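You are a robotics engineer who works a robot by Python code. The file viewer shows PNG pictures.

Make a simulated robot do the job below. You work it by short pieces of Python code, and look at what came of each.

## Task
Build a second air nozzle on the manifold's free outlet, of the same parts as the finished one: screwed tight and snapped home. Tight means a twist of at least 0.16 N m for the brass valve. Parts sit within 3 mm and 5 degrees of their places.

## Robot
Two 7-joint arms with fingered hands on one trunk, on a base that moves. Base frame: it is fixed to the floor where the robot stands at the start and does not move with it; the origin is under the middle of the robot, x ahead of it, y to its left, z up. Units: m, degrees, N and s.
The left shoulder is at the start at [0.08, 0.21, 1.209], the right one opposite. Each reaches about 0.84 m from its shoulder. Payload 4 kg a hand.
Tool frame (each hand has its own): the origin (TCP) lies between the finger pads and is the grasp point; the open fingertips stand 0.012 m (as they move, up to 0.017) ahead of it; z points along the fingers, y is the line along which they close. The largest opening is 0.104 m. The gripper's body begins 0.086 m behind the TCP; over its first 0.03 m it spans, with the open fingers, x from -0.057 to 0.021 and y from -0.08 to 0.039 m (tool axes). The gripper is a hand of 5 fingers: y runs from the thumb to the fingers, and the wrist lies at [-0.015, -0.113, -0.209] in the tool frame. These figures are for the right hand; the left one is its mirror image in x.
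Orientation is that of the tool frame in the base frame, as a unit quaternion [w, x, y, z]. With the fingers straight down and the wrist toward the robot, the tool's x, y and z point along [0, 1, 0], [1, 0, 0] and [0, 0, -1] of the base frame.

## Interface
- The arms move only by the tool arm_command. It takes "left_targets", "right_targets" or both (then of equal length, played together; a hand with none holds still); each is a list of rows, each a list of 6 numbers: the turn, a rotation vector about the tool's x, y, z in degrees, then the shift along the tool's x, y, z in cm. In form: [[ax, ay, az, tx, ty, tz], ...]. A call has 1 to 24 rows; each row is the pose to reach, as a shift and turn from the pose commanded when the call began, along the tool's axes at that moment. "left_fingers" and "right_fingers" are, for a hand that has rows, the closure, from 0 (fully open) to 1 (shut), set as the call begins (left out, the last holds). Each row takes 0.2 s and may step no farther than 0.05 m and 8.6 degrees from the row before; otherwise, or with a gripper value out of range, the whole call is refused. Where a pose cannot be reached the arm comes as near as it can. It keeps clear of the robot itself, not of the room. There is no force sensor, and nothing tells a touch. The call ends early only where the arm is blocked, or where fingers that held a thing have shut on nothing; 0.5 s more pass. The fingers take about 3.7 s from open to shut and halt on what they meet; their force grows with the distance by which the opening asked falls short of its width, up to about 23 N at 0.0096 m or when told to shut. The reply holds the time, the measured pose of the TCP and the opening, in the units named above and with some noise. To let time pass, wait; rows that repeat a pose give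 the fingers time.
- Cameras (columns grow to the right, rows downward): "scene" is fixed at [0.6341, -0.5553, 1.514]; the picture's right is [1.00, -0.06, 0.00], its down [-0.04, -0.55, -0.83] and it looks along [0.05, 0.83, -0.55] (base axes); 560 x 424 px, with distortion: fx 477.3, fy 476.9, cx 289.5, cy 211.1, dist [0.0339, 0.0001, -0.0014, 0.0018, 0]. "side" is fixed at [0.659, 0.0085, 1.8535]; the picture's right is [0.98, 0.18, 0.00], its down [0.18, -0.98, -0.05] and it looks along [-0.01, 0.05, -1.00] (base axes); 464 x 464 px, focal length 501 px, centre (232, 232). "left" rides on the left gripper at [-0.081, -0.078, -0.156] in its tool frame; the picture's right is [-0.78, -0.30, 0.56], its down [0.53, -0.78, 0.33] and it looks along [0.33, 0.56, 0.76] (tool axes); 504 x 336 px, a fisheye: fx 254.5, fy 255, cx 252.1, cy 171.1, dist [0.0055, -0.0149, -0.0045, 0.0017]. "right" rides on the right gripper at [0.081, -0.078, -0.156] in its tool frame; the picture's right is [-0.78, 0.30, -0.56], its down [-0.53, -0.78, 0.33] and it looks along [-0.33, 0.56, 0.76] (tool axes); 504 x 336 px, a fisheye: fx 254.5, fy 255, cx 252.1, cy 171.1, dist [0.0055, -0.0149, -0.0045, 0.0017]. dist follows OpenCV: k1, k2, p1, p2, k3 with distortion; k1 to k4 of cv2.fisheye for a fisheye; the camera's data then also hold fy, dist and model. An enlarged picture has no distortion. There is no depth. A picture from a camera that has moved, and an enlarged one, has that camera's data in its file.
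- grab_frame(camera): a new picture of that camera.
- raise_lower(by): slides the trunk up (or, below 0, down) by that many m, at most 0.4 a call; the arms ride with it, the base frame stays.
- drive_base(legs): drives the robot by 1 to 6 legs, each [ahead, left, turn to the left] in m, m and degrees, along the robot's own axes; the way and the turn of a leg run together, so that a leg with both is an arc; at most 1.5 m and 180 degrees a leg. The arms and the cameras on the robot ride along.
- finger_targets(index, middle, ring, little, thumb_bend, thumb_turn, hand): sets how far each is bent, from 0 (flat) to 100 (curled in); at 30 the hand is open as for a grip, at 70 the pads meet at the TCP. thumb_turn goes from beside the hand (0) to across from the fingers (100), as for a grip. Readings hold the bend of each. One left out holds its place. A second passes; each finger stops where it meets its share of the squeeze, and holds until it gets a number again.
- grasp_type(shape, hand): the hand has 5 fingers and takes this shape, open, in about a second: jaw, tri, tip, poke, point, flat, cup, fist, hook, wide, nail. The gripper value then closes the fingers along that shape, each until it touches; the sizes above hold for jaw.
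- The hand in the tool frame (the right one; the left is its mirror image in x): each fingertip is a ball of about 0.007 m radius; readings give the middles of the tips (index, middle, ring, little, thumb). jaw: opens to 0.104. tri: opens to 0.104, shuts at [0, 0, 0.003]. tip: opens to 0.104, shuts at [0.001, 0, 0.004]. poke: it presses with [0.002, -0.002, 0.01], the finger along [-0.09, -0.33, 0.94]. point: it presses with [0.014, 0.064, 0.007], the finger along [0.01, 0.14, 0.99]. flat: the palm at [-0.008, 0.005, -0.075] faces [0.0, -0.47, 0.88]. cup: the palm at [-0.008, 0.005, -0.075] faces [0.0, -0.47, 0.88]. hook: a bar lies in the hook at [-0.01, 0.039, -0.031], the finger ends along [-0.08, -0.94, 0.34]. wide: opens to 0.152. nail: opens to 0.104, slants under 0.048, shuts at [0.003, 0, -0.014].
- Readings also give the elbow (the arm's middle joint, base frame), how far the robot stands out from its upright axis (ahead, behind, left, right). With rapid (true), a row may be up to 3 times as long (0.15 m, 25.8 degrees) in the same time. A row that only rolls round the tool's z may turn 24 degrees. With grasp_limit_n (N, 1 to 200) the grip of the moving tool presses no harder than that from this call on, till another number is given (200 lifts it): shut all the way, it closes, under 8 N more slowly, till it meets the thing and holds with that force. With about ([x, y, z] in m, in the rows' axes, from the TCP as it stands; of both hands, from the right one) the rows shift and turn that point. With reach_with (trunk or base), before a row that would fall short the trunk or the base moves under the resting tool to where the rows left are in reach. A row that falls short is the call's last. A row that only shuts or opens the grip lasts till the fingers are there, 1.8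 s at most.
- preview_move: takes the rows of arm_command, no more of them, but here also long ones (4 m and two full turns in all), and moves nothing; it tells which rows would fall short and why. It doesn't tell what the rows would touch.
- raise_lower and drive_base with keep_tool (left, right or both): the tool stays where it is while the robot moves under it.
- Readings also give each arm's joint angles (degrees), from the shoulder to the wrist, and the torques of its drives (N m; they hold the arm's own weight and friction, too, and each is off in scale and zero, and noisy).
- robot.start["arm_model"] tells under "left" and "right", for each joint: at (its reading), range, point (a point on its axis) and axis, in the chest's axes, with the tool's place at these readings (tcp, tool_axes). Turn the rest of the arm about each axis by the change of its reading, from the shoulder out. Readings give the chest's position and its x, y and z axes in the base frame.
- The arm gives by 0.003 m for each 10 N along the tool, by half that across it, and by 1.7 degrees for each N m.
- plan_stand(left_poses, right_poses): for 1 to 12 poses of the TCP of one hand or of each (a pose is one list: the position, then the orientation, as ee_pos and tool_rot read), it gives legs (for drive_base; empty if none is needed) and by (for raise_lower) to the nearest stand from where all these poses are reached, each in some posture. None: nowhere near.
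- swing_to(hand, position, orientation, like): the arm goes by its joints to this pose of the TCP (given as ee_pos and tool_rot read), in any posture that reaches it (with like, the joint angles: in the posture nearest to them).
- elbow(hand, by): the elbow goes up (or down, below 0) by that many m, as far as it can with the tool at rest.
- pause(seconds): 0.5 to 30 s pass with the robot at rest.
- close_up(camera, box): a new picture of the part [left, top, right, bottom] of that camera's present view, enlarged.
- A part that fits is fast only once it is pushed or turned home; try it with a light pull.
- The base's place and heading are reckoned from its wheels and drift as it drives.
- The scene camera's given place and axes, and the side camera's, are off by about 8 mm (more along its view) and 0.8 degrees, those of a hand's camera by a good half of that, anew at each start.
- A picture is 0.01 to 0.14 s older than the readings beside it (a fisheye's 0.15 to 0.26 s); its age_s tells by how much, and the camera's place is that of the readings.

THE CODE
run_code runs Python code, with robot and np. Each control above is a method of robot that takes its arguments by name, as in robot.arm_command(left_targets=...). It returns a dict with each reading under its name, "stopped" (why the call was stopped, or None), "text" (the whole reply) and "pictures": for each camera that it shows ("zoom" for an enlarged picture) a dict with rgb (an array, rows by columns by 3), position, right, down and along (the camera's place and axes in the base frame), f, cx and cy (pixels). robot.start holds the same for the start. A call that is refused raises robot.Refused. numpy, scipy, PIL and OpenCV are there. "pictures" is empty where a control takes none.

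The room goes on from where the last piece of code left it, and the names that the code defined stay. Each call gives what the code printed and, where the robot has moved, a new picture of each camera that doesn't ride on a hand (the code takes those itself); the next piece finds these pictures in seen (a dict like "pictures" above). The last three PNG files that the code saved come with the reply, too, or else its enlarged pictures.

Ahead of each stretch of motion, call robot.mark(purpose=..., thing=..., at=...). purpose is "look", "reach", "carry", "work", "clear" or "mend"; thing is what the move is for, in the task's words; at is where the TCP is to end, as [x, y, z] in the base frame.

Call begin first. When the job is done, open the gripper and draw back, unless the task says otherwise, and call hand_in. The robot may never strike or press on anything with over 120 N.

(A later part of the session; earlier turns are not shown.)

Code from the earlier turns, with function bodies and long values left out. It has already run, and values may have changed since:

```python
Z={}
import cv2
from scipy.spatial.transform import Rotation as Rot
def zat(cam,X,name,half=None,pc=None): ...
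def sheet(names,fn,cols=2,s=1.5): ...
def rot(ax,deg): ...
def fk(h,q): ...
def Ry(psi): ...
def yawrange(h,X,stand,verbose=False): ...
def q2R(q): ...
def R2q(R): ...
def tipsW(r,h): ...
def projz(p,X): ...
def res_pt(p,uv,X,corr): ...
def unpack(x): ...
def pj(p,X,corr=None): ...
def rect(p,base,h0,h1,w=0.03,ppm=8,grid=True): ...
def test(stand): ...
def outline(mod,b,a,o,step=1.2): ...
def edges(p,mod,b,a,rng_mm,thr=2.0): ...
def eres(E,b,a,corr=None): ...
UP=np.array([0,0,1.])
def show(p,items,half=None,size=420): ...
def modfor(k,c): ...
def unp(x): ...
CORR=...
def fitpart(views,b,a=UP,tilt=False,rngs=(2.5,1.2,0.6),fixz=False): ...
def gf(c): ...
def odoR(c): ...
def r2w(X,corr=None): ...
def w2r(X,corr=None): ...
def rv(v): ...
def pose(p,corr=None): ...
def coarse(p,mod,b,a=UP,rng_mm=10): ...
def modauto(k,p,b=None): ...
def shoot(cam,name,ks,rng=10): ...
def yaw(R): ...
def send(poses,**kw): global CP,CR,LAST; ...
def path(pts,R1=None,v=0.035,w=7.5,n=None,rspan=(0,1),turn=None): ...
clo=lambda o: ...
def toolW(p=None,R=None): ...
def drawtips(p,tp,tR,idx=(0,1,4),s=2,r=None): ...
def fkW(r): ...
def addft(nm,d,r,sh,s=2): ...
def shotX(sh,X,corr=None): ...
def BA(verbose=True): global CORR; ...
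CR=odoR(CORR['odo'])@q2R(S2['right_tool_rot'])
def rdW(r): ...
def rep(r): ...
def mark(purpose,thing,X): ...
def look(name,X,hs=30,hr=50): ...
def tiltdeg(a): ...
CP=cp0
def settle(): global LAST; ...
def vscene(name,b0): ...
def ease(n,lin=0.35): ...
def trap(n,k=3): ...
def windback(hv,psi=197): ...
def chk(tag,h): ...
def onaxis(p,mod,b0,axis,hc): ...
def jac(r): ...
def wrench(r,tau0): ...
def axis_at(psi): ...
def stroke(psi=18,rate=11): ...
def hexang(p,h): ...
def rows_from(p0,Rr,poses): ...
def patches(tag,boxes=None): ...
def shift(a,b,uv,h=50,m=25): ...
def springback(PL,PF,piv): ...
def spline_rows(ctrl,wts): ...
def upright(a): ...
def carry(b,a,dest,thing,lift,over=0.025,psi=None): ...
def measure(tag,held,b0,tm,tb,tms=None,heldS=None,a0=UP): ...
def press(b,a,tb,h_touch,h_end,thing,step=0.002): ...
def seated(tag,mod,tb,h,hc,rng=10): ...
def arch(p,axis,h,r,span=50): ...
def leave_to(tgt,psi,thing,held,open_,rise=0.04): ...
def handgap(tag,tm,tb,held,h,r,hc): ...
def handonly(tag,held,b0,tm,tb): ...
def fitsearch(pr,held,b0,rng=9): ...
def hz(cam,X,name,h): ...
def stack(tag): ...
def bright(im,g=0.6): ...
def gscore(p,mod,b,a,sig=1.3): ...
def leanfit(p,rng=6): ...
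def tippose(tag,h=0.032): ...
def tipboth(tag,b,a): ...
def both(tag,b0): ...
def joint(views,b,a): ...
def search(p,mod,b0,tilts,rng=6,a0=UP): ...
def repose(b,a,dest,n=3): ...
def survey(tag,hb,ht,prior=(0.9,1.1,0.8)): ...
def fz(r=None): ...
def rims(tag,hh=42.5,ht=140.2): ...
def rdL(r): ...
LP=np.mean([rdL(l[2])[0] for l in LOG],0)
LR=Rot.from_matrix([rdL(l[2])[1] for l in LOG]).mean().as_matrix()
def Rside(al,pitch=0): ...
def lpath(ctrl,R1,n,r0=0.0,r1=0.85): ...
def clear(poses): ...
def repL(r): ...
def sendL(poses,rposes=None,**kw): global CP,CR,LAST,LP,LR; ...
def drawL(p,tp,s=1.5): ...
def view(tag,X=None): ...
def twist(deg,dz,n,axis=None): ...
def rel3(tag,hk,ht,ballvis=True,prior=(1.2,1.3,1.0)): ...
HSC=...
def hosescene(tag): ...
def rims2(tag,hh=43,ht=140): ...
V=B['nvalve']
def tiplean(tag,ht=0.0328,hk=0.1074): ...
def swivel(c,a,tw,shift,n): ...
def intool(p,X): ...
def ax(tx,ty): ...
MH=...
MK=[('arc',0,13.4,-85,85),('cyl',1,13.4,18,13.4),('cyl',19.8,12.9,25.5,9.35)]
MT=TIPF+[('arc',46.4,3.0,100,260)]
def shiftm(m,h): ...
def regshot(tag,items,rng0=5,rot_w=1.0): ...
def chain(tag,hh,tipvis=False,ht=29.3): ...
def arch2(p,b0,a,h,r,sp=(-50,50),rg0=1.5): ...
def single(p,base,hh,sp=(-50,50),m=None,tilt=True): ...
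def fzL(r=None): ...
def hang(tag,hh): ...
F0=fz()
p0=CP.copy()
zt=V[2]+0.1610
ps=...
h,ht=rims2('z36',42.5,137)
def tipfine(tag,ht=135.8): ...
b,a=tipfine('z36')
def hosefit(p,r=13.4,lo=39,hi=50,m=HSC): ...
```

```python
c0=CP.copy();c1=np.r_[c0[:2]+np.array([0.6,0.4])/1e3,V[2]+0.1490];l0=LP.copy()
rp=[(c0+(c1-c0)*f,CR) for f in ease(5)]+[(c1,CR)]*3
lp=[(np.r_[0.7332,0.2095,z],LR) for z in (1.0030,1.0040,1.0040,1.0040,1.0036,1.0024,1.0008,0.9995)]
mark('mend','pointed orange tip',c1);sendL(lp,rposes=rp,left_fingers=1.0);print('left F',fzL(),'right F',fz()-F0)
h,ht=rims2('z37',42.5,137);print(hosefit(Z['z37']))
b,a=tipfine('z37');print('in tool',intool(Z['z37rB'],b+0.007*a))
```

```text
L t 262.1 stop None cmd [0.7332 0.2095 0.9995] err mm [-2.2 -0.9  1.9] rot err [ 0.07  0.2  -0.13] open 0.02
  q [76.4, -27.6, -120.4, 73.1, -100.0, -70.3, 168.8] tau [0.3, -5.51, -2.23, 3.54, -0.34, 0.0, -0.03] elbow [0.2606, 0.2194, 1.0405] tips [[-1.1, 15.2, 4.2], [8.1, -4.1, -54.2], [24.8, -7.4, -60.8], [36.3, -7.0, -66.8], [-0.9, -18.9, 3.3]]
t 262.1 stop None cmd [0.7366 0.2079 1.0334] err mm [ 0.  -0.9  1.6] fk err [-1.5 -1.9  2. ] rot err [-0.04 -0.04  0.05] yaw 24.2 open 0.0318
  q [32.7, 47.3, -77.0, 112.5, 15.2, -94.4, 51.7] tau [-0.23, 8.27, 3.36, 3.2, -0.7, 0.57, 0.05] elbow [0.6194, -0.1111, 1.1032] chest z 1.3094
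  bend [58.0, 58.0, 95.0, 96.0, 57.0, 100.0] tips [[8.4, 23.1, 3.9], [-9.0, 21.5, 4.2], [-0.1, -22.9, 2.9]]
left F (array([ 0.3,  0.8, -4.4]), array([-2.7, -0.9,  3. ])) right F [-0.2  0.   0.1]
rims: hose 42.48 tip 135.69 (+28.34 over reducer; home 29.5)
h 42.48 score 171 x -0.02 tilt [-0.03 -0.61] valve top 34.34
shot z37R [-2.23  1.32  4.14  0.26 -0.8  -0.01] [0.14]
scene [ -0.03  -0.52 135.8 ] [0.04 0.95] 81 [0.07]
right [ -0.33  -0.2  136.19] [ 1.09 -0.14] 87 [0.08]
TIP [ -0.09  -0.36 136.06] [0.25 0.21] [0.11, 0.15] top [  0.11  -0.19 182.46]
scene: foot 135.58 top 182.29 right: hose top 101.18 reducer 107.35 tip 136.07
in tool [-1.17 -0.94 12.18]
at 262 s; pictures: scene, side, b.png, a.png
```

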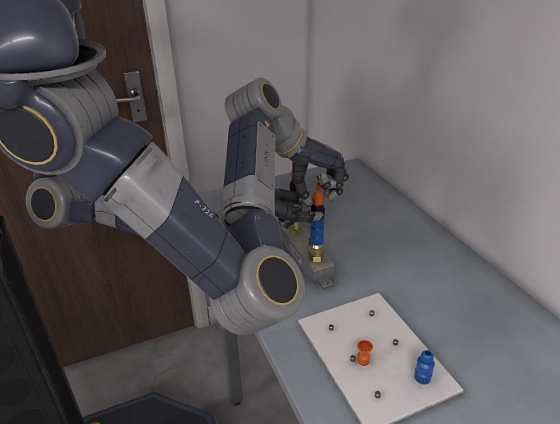

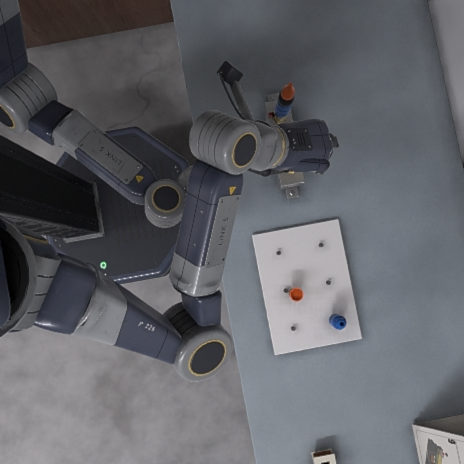

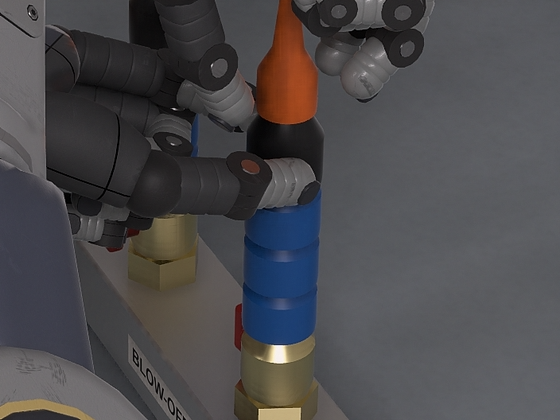

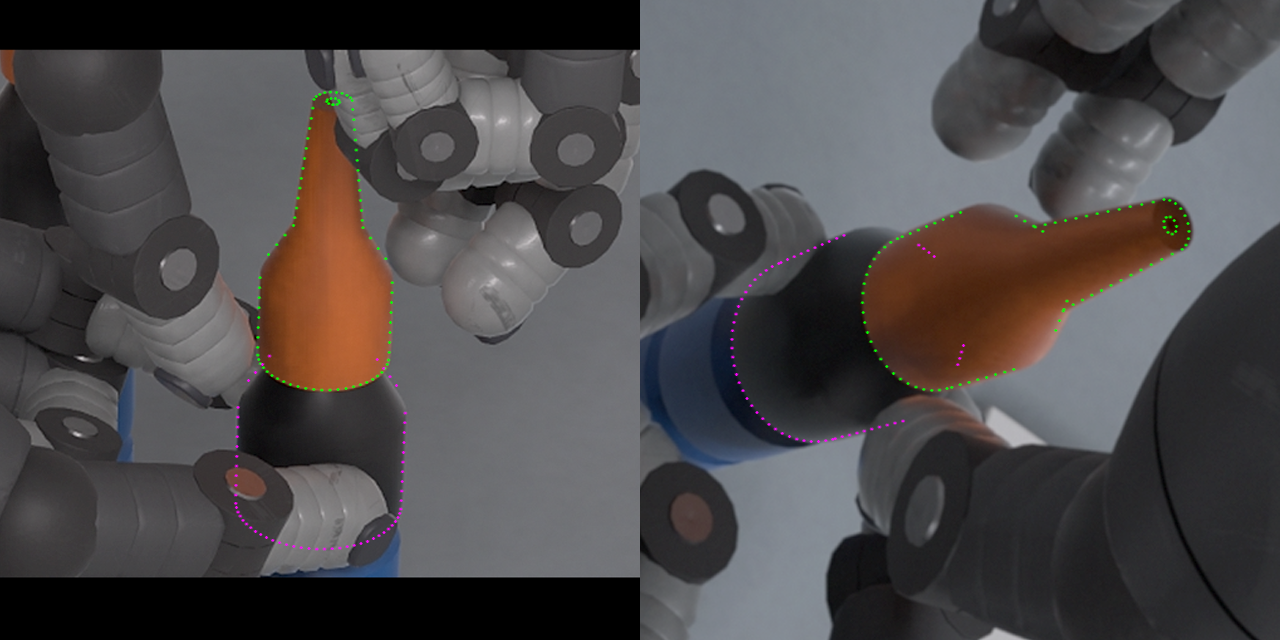

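```python
c0=CP+np.array([-0.5,0.3,0])/1e3;l0=LP.copy();rp=[];lp=[]
for dz,dl in [(0,0.5),(0,1),(0,1.5),(0,2),(0,2.5),(0,3),(1.5,3.8),(4,4.4),(7,4.6),(10,4.6),(13,4.4),(16,3.6),(18,2.5),(19,2)]:
    rp.append((c0+[0,0,dz/1e3],CR));lp.append((l0+[0,0,-dl/1e3],LR))
mark('mend','pointed orange tip',rp[-1][0]);sendL(lp,rposes=rp,right_fingers=1.0,grasp_limit_n=20);print('left F',fzL(),'right F',fz()-F0)
h,ht=rims2('z38',42.5,153);print(hosefit(Z['z38']))
b,a,k0=rel3('z38',0.1074,(ht-107.4)/1e3);print('in tool',intool(Z['z38r'],b+0.007*a))
```

```text
L t 266.2 stop None cmd [0.7332 0.2095 0.9975] err mm [-0.6 -0.3  3.9] rot err [ 0.24  0.04 -0.15] open 0.0196
  q [76.5, -27.8, -120.5, 72.7, -100.5, -70.3, 169.2] tau [-0.5, -5.05, -2.17, 1.89, 0.42, 0.19, -0.09] elbow [0.2606, 0.2153, 1.0412] tips [[-1.1, 15.2, 4.2], [8.6, -3.2, -58.6], [25.3, -5.0, -65.5], [36.8, -5.9, -70.4], [-2.6, -18.8, 3.9]]
t 266.2 stop None cmd [0.7361 0.2082 1.0524] err mm [-0.9 -1.4  2.3] fk err [-2.1 -3.1  4. ] rot err [-0.04 -0.04  0.05] yaw 24.2 open 0.008
  q [30.7, 49.6, -73.5, 113.5, 17.7, -97.6, 51.3] tau [-0.28, 9.52, 3.44, 3.35, -0.59, 0.44, 0.07] elbow [0.6283, -0.1053, 1.1103] chest z 1.3099
  bend [66.0, 68.0, 100.0, 100.0, 64.0, 100.0] tips [[11.2, 10.7, 5.1], [-9.0, 10.1, 2.6], [0.3, -15.2, 2.9]]
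left F (array([-0.2, -0.8, -7.7]), array([-3.4, -3.4,  6. ])) right F [-1.1 -0.8  1.3]
rims: hose 42.48 tip 156.29 (+48.94 over reducer; home 29.5)
h 42.48 score 173 x -0.03 tilt [ 0.   -0.66] valve top 34.33
scene reducer seen at [ 0.1 -0.4 -0.2] [0.07] tip [-0.28 -0.41 49.22] [0.2  2.78] 49 [0.12]
right reducer seen at [-0.3 -0.8 -0. ] [0.07] tip [-0.44  0.31 48.34] [-0.33  1.45] 57 [0.06]
left reducer seen at [ 0.8 -1.5 -1.7] [0.07] tip [-1.51 -0.87 49.13] [1.76 2.74] 45 [0.11]
TIP rel. reducer foot [-0.17  0.23 48.47] tilt [-0.24  1.35] [0.29, 0.17, 0.23]
in tool [ 0.79 -1.85  7.66]
at 266 s; pictures: scene, side, b.png, a.png
```

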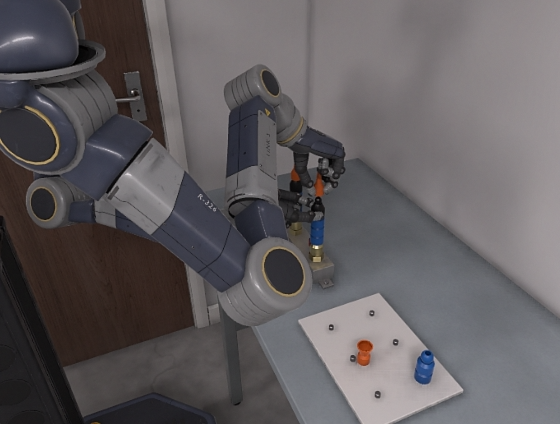

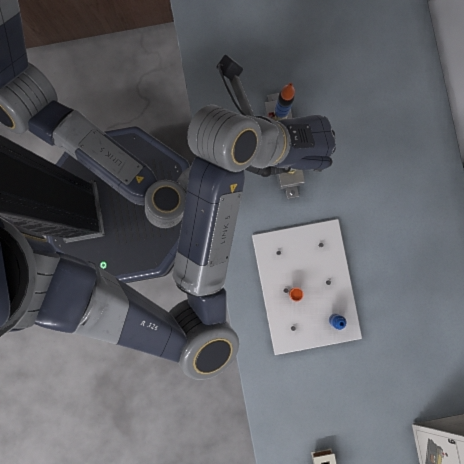

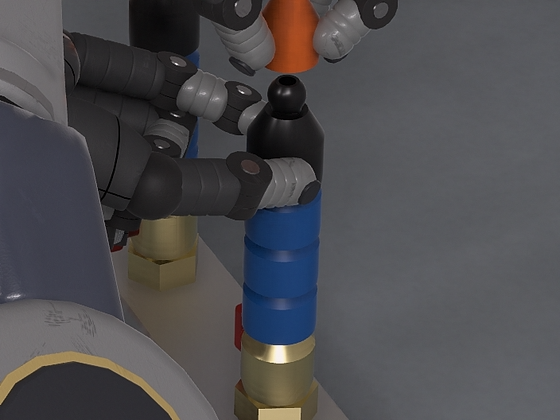

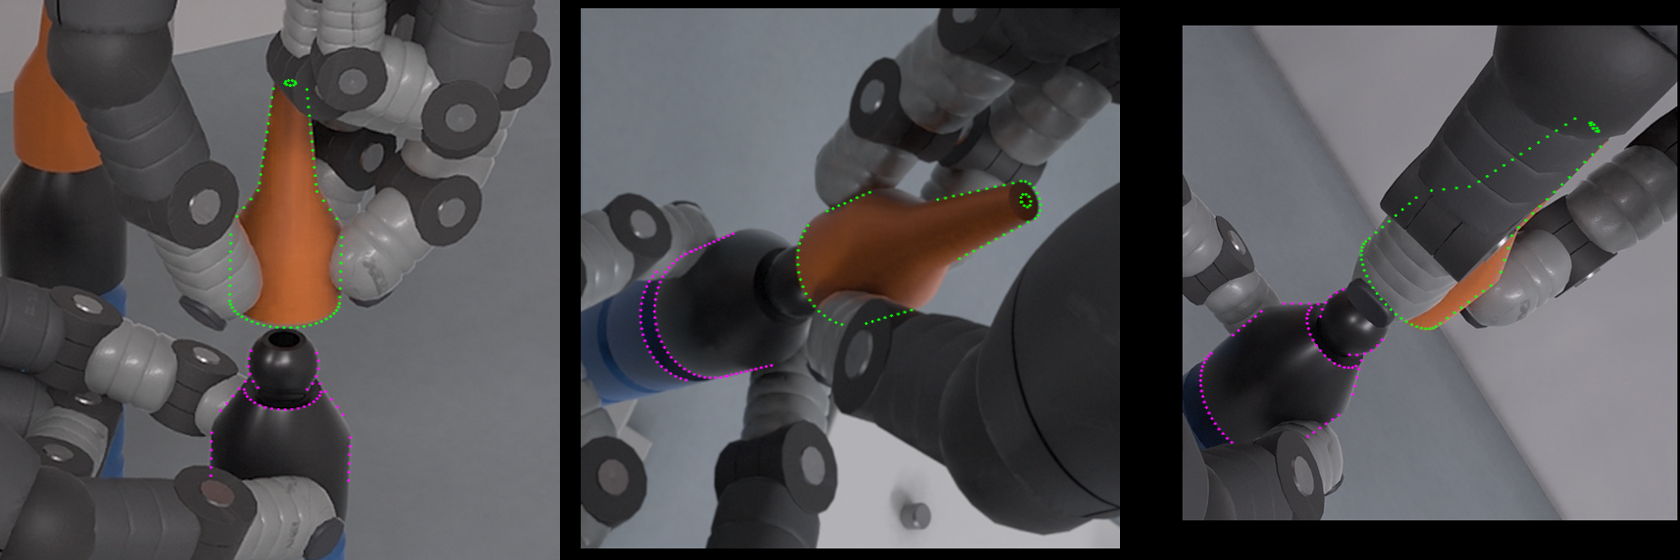

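```python
l0=LP.copy();rp=repose(b,ax(-0.1,1.15),k0+[0,0,0.0400],3);rp.append((rp[-1][0]+[0,0,-0.0008],rp[-1][1]))
lp=[(np.r_[l0[:2],z],LR) for z in (0.9985,0.9995,1.0000,1.0002)]
mark('carry','pointed orange tip',rp[-1][0]);sendL(lp,rposes=rp);print('left F',fzL(),'right F',fz()-F0)
h,ht=rims2('z39',42.5,147)
b,a,k0=rel3('z39',0.1074,(ht-107.4)/1e3,ballvis=False);print('in tool',intool(Z['z39r'],b+0.007*a))
```

```text
L t 267.3 stop None cmd [0.7332 0.2095 1.0002] err mm [-0.6 -0.1  1.2] rot err [ 0.07  0.13 -0.13] open 0.0196
  q [76.5, -27.9, -120.4, 73.0, -100.3, -70.3, 168.7] tau [-0.33, -5.74, -2.68, 3.33, -0.39, 0.24, 0.12] elbow [0.2606, 0.2153, 1.0412] tips [[0.1, 15.3, 2.7], [8.6, -3.2, -58.6], [25.3, -5.0, -65.5], [36.8, -5.9, -70.4], [-0.5, -19.6, 2.7]]
t 267.3 stop None cmd [0.7363 0.2077 1.0431] err mm [-0.6  0.8  2.5] fk err [-1.8 -2.9  3.4] rot err [ 0.04 -0.13  0.19] yaw 24.3 open 0.0074
  q [32.6, 47.5, -75.1, 113.6, 16.1, -95.1, 51.2] tau [-0.03, 8.18, 3.88, 3.28, -0.7, 0.6, 0.06] elbow [0.6184, -0.112, 1.1022] chest z 1.3099
  bend [66.0, 68.0, 100.0, 100.0, 64.0, 100.0] tips [[12.3, 9.6, 4.2], [-8.3, 10.3, 4.0], [0.3, -15.2, 2.9]]
left F (array([ 0.3, -0.3, -3.9]), array([-2.9, -2.7,  4.2])) right F [-0.3 -0.1  0.7]
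rims: hose 42.52 tip 147.47 (+40.08 over reducer; home 29.5)
scene reducer seen at [ 0.1 -0.5 -0.2] [0.07] tip [-1.39 -0.3  41.07] [ 1.   -0.91] 48 [0.09]
right reducer seen at [-1.9 -2.4 -1.6] [0.05] tip [ 0.23  1.84 40.5 ] [ 0.49 -1.51] 58 [0.06]
left reducer seen at [ 0.3 -1.4 -1.7] [0.08] tip [ 0.16  1.86 41.47] [-3.57 -4.75] 44 [0.07]
TIP rel. reducer foot [-0.52  1.46 40.85] tilt [ 0.75 -0.91] [0.55, 0.2, 0.32]
in tool [ 1.73 -3.    7.1 ]
at 267 s; pictures: scene, side, b.png, a.png
```

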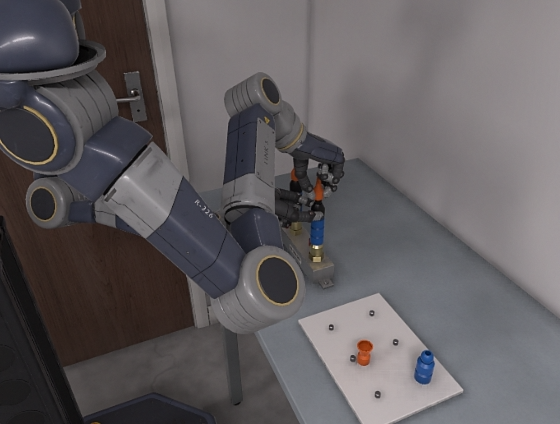

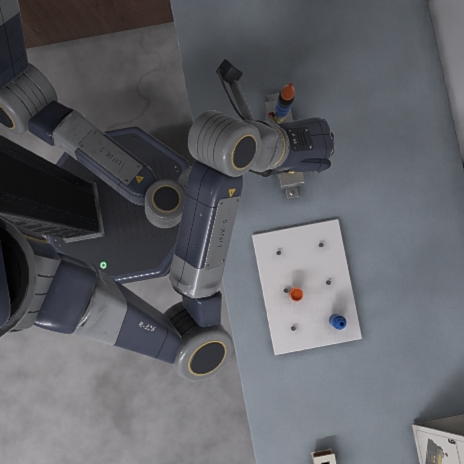

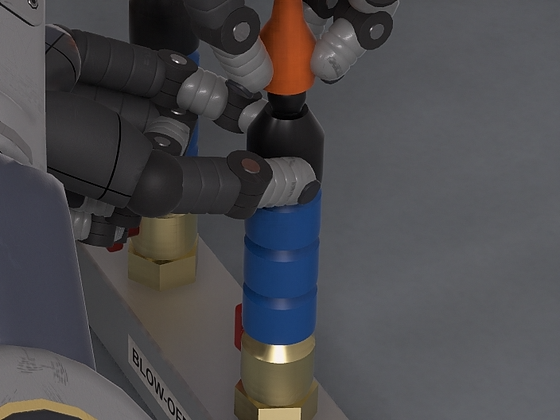

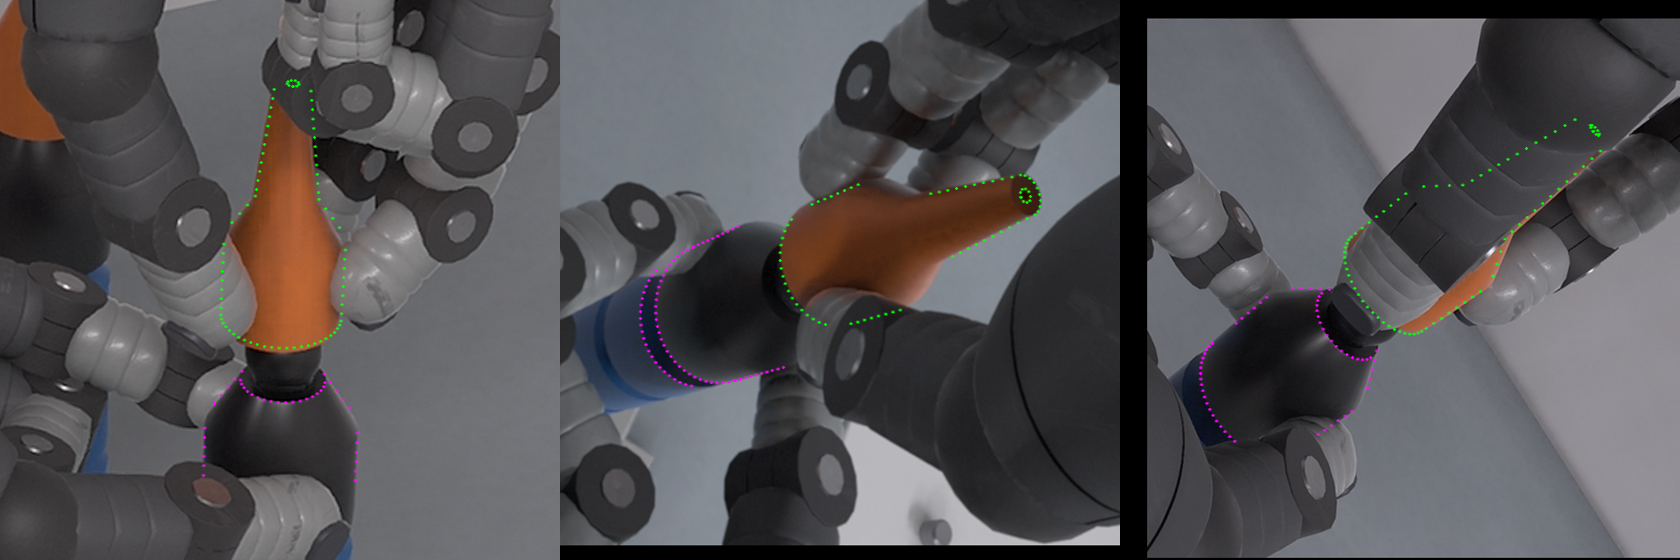

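```python
bb=k0+np.array([-1.0,1.2,39.6])/1e3
ps=repose(bb,ax(0.6,-0.7),k0+[0,0,0.0365],2);p0,R0_=ps[-1]
ps+=[(p0+np.array([-1.1,0,-15.8])/1e3,R0_)]
mark('work','pointed orange tip',ps[-1][0]);send(ps);print('left F',fzL(),'right F',fz()-F0)
h,ht=rims2('z40',42.5,137);print(hosefit(Z['z40']))
b,a,k0=rel3('z40',0.1074,(ht-107.4)/1e3,ballvis=False);print('in tool',intool(Z['z40r'],b+0.007*a))
```

```text
t 268.3 stop None cmd [0.7361 0.2067 1.0242] err mm [ 0.9 -0.5  6.2] fk err [-2.4 -2.1  9. ] rot err [ 0.31 -0.2   0.08] yaw 24.2 open 0.0078
  q [34.1, 46.6, -78.4, 113.0, 14.0, -92.9, 52.0] tau [-0.33, 4.99, 0.66, 0.2, 0.72, -0.05, -0.02] elbow [0.6133, -0.1171, 1.101] chest z 1.3093
  bend [66.0, 70.0, 100.0, 100.0, 64.0, 100.0] tips [[13.5, 10.2, 3.6], [-9.7, 9.0, 3.1], [2.0, -15.3, 2.5]]
left F (array([-0.7, -1.5, -3.7]), array([-3.9, -3. ,  2.9])) right F [  0.    1.6 -12.6]
rims: hose 42.5 tip 135.94 (+28.57 over reducer; home 29.5)
h 42.50 score 171 x -0.03 tilt [-0.14 -0.55] valve top 34.33
scene reducer seen at [-0.2 -0.8 -1.5] [0.13] tip [-0.19 -0.82 30.2 ] [-1.58  5.84] 45 [0.09]
right reducer seen at [-2.5 -0.8 -2.3] [0.06] tip [ 0.7  -0.4  30.76] [-2.97  2.09] 55 [0.07]
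left reducer seen at [ 0.3 -1.2 -1.9] [0.1] tip [ 1.44  0.39 31.63] [-2.92  2.  ] 32 [0.07]
TIP rel. reducer foot [ 0.44 -0.23 31.08] tilt [-2.91  1.93] [0.33, 0.07, 0.57]
in tool [ 1.88 -2.55  4.98]
at 268 s; pictures: scene, side, b.png, a.png
```

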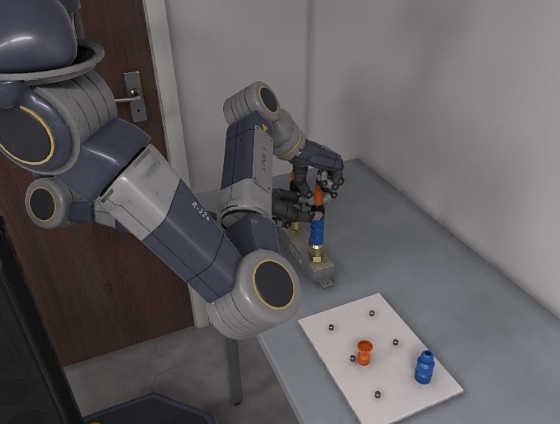

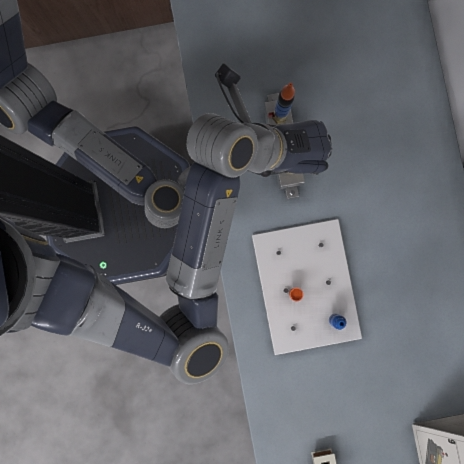

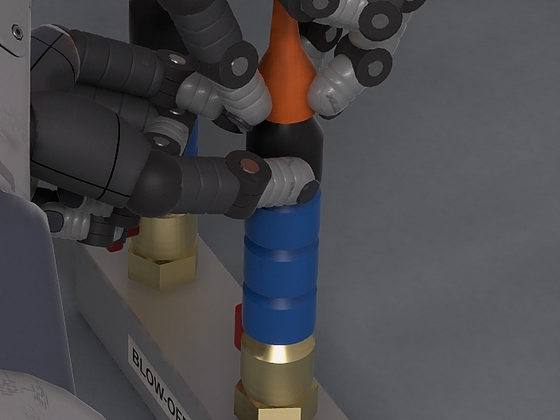

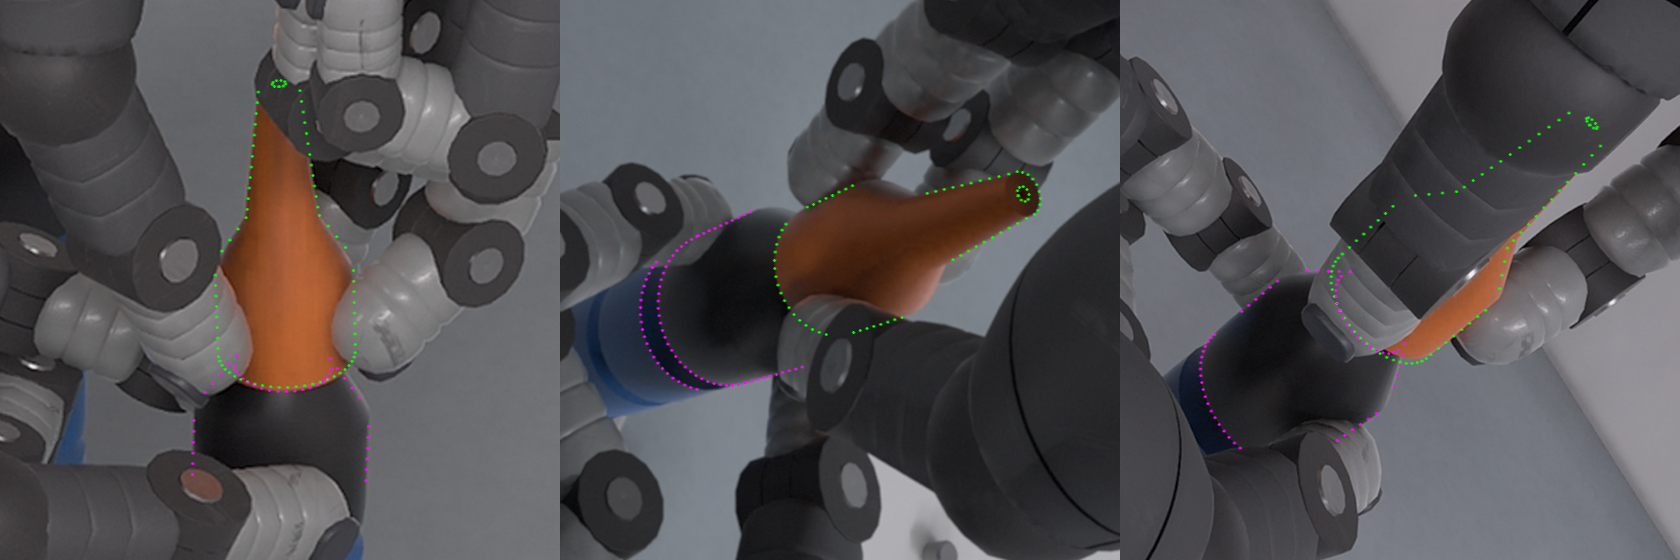

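```python
ims=[]
for ks,kr,hh,ht in (('z5s','z5r',42.5,140.2),('z17s','z17r',41.2,137.0),('z36s','z36r',42.5,135.8),('u11s2','u11r',43.8,141.6),('t4s','t4r',41.2,139),('z19s','z19r',42.5,136),('z35s','z35r',42.5,135.7),('z34s','z34r',42.5,139.2),('z40s','z40r',42.5,136)):
    sB,rB=Z[ks],Z[kr];out=[]
    m=shiftm(MH[2:4]+MH[5:7]+MH[8:],hh)+shiftm(MK[:2],hh+64.87)
    rB['shot']=None
    bb,aa,e=fitpart([(rB,m)],V+coarse(rB,m,V,UP,3),fixz=True,rngs=(1,.5));CORR['tmp'+kr]=np.r_[V-bb,0,0,0];rB['shot']='tmp'+kr
    for p in(sB,rB):
        n,b1,a1,e1=search(p,MT,V+[0,0,ht/1e3],(-2,0,2),2.5);out.append('%s %s %s n%d'%(p['cam'],((b1-V)*1e3).round(2),tiltdeg(a1),n))
        if p is sB:ims.append(show(p,[(MT,b1,a1),(shiftm(MK,hh+64.87),V,UP)],size=380))
    print(ks,' | '.join(out))
sheet([bright(i,.75) for i in ims],'a.png',5,1)
```

```text
z5s scene [  0.08  -0.25 140.62] [-0.17 -1.18] n90 | right [  0.05   0.02 140.28] [ 0.   -0.72] n84
z17s scene [ -0.3    0.73 137.09] [-0.41 -1.16] n74 | right [ -0.78   0.74 137.82] [-0.04 -1.42] n86
z36s scene [  0.23   1.01 137.21] [-0.23  0.82] n90 | right [  0.19   0.02 135.58] [0.15 0.85] n88
u11s2 scene [ -0.26   0.03 141.68] [ 3.83 -0.61] n81 | right [ -0.48   0.23 142.72] [ 4.47 -0.27] n88
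t4s scene [  0.08  -4.78 141.07] [21.08 30.02] n7 | right [  0.62  -0.12 137.91] [-3.93  4.86] n78
z19s scene [ -0.09   1.43 137.08] [ 1.59 -0.33] n49 | right [ -0.32   0.3  137.48] [0.73 0.12] n73
z35s scene [ -0.3   -0.2  137.44] [0.88 4.28] n46 | right [  0.74  -0.55 135.11] [-0.49  1.23] n74
z34s scene [ -0.5   -0.82 139.95] [1.12 2.42] n47 | right [  0.5   -0.22 139.03] [ 0.82 -1.85] n74
z40s scene [ -0.07  -0.33 137.75] [-2.12  2.78] n44 | right [  1.29  -0.44 137.35] [-2.62  1.55] n68
at 268 s; pictures: a.png
```

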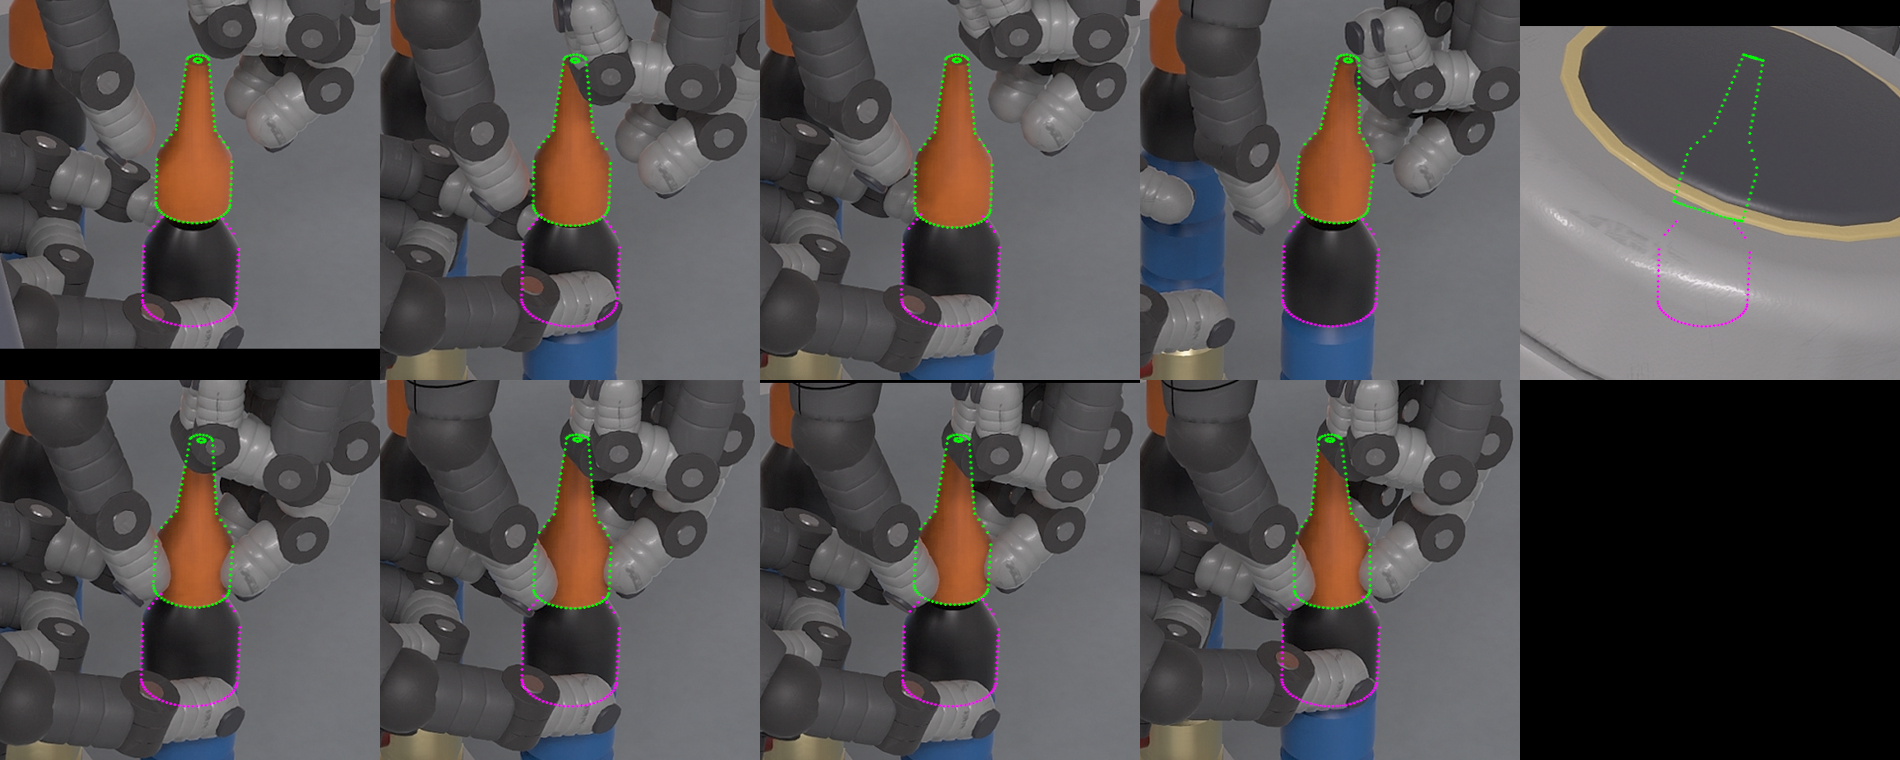

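```python
cb=k0+[0,0,0.0342-0.007];v=Rot.from_matrix(upright(ax(-2.4,1.7))).as_rotvec();c0=CP.copy();r0=CR.copy();ps=[]
for f,dx,dy,dz in ((.25,-0.1,-.3,1.5),(.55,-0.2,-.6,3.0),(.85,-0.3,-.8,4.2),(1,-0.4,-.9,5.0)):
    D=rv(v*f);ps.append((cb+D@(c0-cb)+np.array([dx,dy,-dz])/1e3,D@r0))
mark('work','pointed orange tip',ps[-1][0]);send(ps);print('left F',fzL(),'right F',fz()-F0)
h,ht=rims2('z41',42.5,137);print(hosefit(Z['z41']))
b,a,k0=rel3('z41',0.1074,(ht-107.4)/1e3,ballvis=False);print('in tool',intool(Z['z41r'],b+0.007*a))
```

```text
t 269.7 stop None cmd [0.7359 0.2056 1.0192] err mm [ 0.  -0.1  9. ] fk err [-1.2 -2.4 11.4] rot err [ 0.65 -0.51  0.29] yaw 24.3 open 0.0091
  q [36.1, 45.5, -77.4, 112.8, 16.3, -90.9, 50.9] tau [-0.29, 4.02, -0.41, -0.83, 0.85, -0.75, -0.15] elbow [0.6061, -0.1237, 1.0947] chest z 1.3091
  bend [64.0, 70.0, 100.0, 100.0, 64.0, 100.0] tips [[8.1, 12.6, 4.3], [-9.3, 8.5, 2.9], [2.7, -15.5, 3.2]]
left F (array([-0.8, -0.3, -3.6]), array([-3.7, -2.2,  3.5])) right F [ -0.3   0.4 -16.3]
rims: hose 42.48 tip 135.32 (+27.97 over reducer; home 29.5)
h 42.48 score 171 x -0.04 tilt [-0.05 -0.58] valve top 34.32
scene reducer seen at [-0.2 -1.3 -1.8] [0.12] tip [-0.07  1.19 29.92] [-0.54 -0.18] 41 [0.11]
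right reducer seen at [-1.2 -1.8 -1. ] [0.05] tip [ 0.32  0.09 28.15] [-0.63 -0.45] 59 [0.07]
left reducer seen at [ 0.3 -1.4 -1.7] [0.05] tip [ 0.2   0.17 28.63] [-2.58 -3.93] 31 [0.15]
TIP rel. reducer foot [-0.19  0.   29.05] tilt [-0.74 -0.03] [0.61, 0.13, 0.46]
in tool [ 1.4  -1.46  3.29]
at 270 s; pictures: scene, side, b.png, a.png
```

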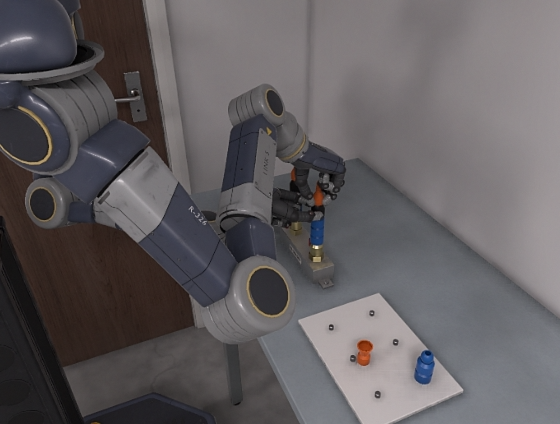

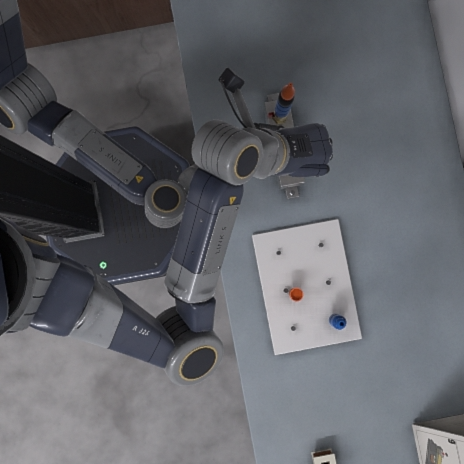

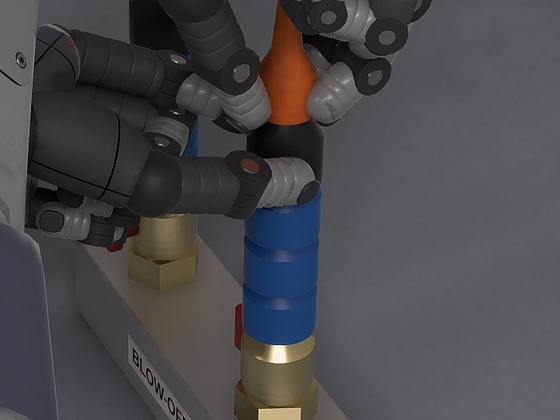

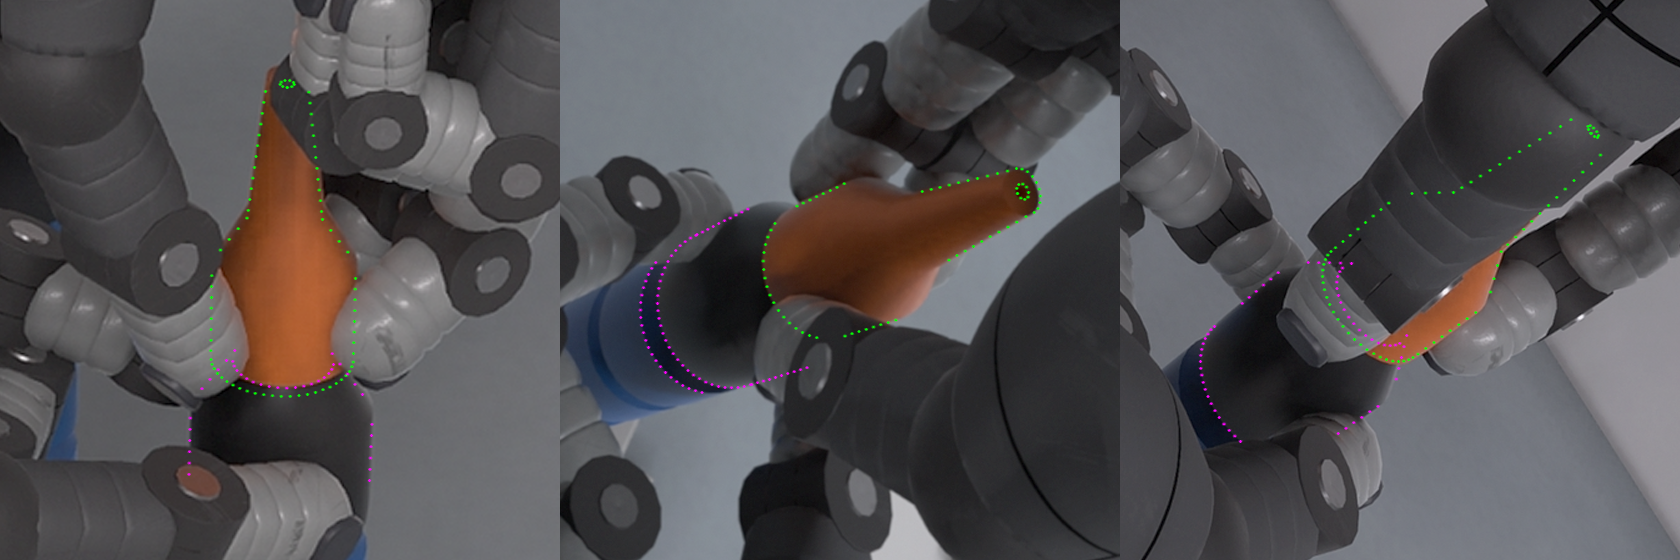

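```python
p0=CP.copy()
ps=[(p0+np.array(d)/1e3,CR) for d in ((-0.1,-0.1,-2.0),(-0.2,-0.2,-3.8),(-0.3,-0.3,-5.0))]
mark('work','pointed orange tip',ps[-1][0]);send(ps);print('left F',fzL(),'right F',fz()-F0)
h,ht=rims2('z42',42.5,137);print(hosefit(Z['z42']))
b,a,k0=rel3('z42',0.1074,(ht-107.4)/1e3,ballvis=False);print('in tool',intool(Z['z42r'],b+0.007*a))
```

```text
t 270.5 stop None cmd [0.7356 0.2053 1.0142] err mm [ 2.   0.1 11.7] fk err [-1.3 -2.4 12.8] rot err [ 0.69 -0.67  0.03] yaw 24.0 open 0.0086
  q [36.5, 44.9, -78.0, 112.7, 15.6, -90.4, 51.0] tau [-0.37, 2.93, -1.21, -1.18, 1.26, -0.81, -0.16] elbow [0.6042, -0.1253, 1.094] chest z 1.3091
  bend [65.0, 71.0, 100.0, 100.0, 64.0, 100.0] tips [[11.2, 10.8, 5.1], [-8.4, 6.8, 1.3], [1.8, -14.7, 2.7]]
left F (array([-1.7, -0.9, -3.5]), array([-4. , -2.2,  2.8])) right F [ -1.    1.1 -18.8]
rims: hose 42.47 tip 135.37 (+28.03 over reducer; home 29.5)
h 42.47 score 171 x -0.04 tilt [-0.12 -0.59] valve top 34.32
scene reducer seen at [-0.3 -1.3 -1.8] [0.12] tip [ 0.01  0.86 29.97] [-0.63  0.63] 38 [0.12]
right reducer seen at [-0.6 -1.7 -0.3] [0.06] tip [ 0.45  0.11 27.36] [-1.63  0.22] 59 [0.05]
left reducer seen at [ 0.4 -1.1 -1.9] [0.07] tip [-2.18  2.99 29.12] [-3.05  3.11] 34 [0.15]
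TIP rel. reducer foot [-0.37  2.12 29.17] tilt [-1.45 -1.92] [0.7, 0.7, 1.95]
in tool [ 4.65 -1.88 -0.65]
at 271 s; pictures: scene, side, b.png, a.png
```

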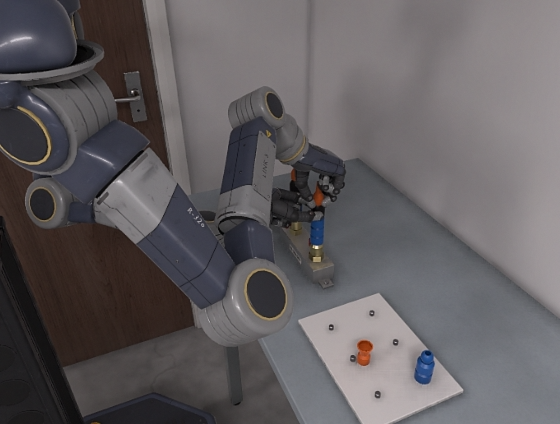

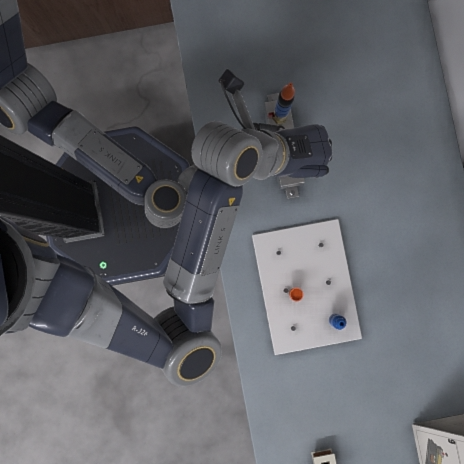

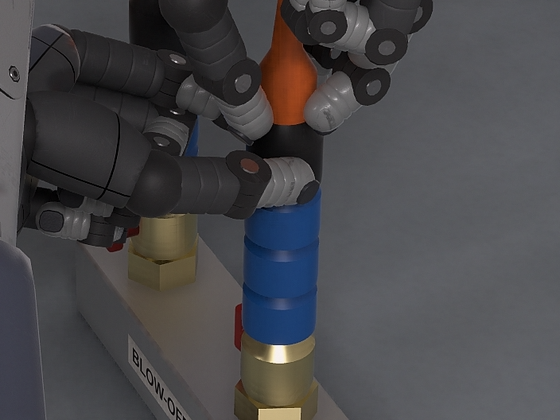

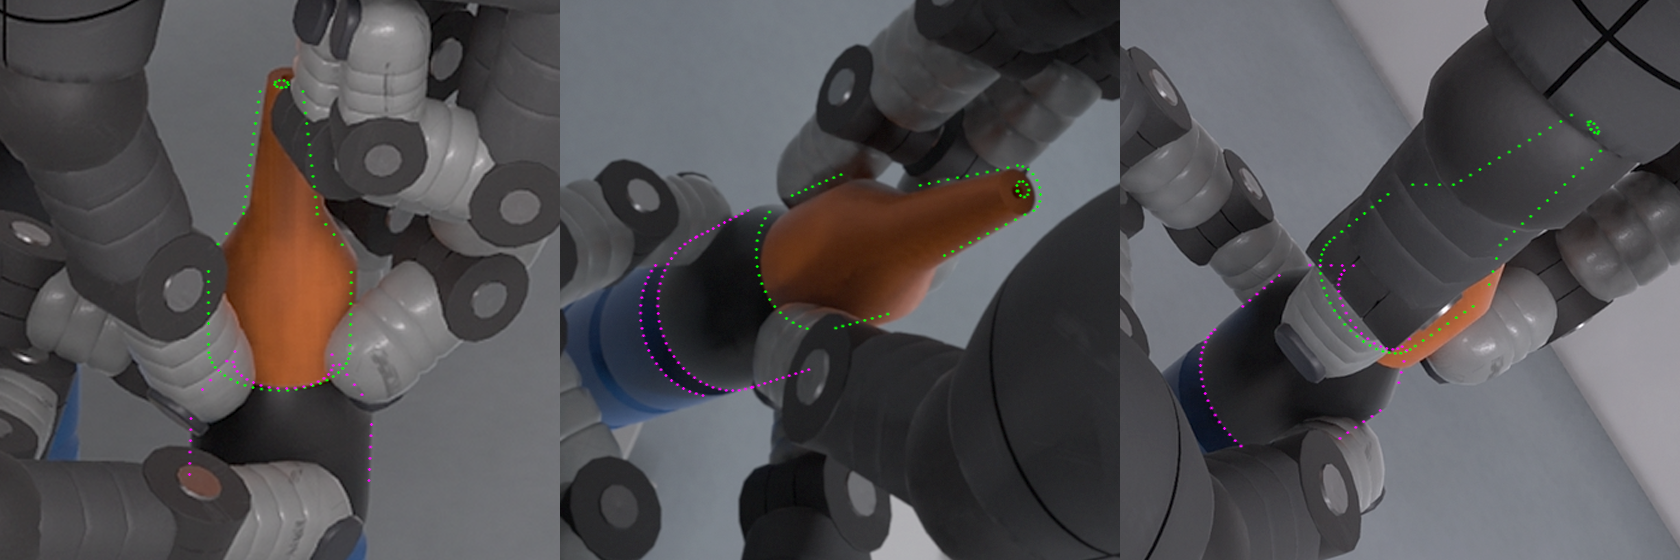

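```python
print(CR)
def Rlev(psi,xu,yu):
    R=Ry(psi);return rot(R[:,0],-yu if np.cross(R[:,0],R[:,1])[2]<0 else yu)@rot(R[:,1],xu if np.cross(R[:,1],R[:,0])[2]>0 else -xu)@R
RG2=Rlev(18,1.0,3.0);print(RG2)
p0=CP.copy();r0=CR.copy();v=Rot.from_matrix(RG2@r0.T).as_rotvec();print(np.degrees(v))
pa=np.array([0.7367,0.2060,p0[2]+0.0100]);p1=V+np.array([-0.2,-1.0,148.6])/1e3
ps=[(p0+(pa-p0)*0.85,r0),(pa,r0),(pa+[0,0,0.0008],r0)];pb=ps[-1][0]
ps+=[(pb+(p1-pb)*f,rv(v*f)@r0) for f in ease(4)]+[(p1,RG2)]
if RG2[2,0]>0 and RG2[2,1]>0:
    mark('mend','pointed orange tip',p1);send(ps,right_fingers=clo(0.029));print('left F',fzL(),'right F',fz()-F0)
    h,ht=rims2('z43',42.5,137);print(hosefit(Z['z43']))
    b,a,k0=rel3('z43',0.1074,(ht-107.4)/1e3,ballvis=False);print('in tool',intool(Z['z43r'],V+[0,0,(ht+7)/1e3]))
```

```text
[[-0.4066  0.9126  0.043 ]
 [ 0.9136  0.4065  0.0097]
 [-0.0086  0.0432 -0.999 ]]
[[-0.3098  0.9498  0.0444]
 [ 0.9506  0.3086  0.0328]
 [ 0.0174  0.0523 -0.9985]]
[ 1.5821  0.0471 -5.9396]
t 272.6 stop None cmd [0.7358 0.2085 1.033 ] err mm [1.1 0.4 0.4] fk err [-2.9 -2.1  2. ] rot err [0.21 0.16 0.31] yaw 18.3 open 0.0295
  q [32.4, 45.1, -75.0, 112.8, 13.8, -95.5, 56.6] tau [0.2, 7.73, 3.36, 3.3, -0.73, 0.63, -0.03] elbow [0.6075, -0.1086, 1.0945] chest z 1.308
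  bend [59.0, 59.0, 95.0, 96.0, 58.0, 100.0] tips [[8.5, 22.3, 4.6], [-8.5, 22.3, 3.9], [0.4, -23.1, 2.5]]
left F (array([-0.3, -0.3, -3.7]), array([-3.9, -3.2,  2.2])) right F [-0.1  0.   0. ]
rims: hose 42.49 tip 135.46 (+28.10 over reducer; home 29.5)
h 42.49 score 170 x -0.01 tilt [-0.01 -0.64] valve top 34.34
scene reducer seen at [-0.  -1.1 -1.8] [0.17] tip [ 0.22  1.42 30.06] [-0.17 -2.43] 65 [0.07]
right reducer seen at [-0.4 -2.1 -0.1] [0.05] tip [ 0.62 -0.28 26.85] [ 1.02 -0.81] 72 [0.05]
left reducer seen at [ 0.3 -1.3 -1.7] [0.08] tip [ 0.2  -0.2  28.54] [ 0.16 -0.59] 52 [0.07]
TIP rel. reducer foot [ 0.06 -0.02 28.82] tilt [-0.05 -0.42] [0.4, 0.18, 0.33]
in tool [-1.82 -1.98  8.42]
at 273 s; pictures: scene, side, b.png, a.png
```

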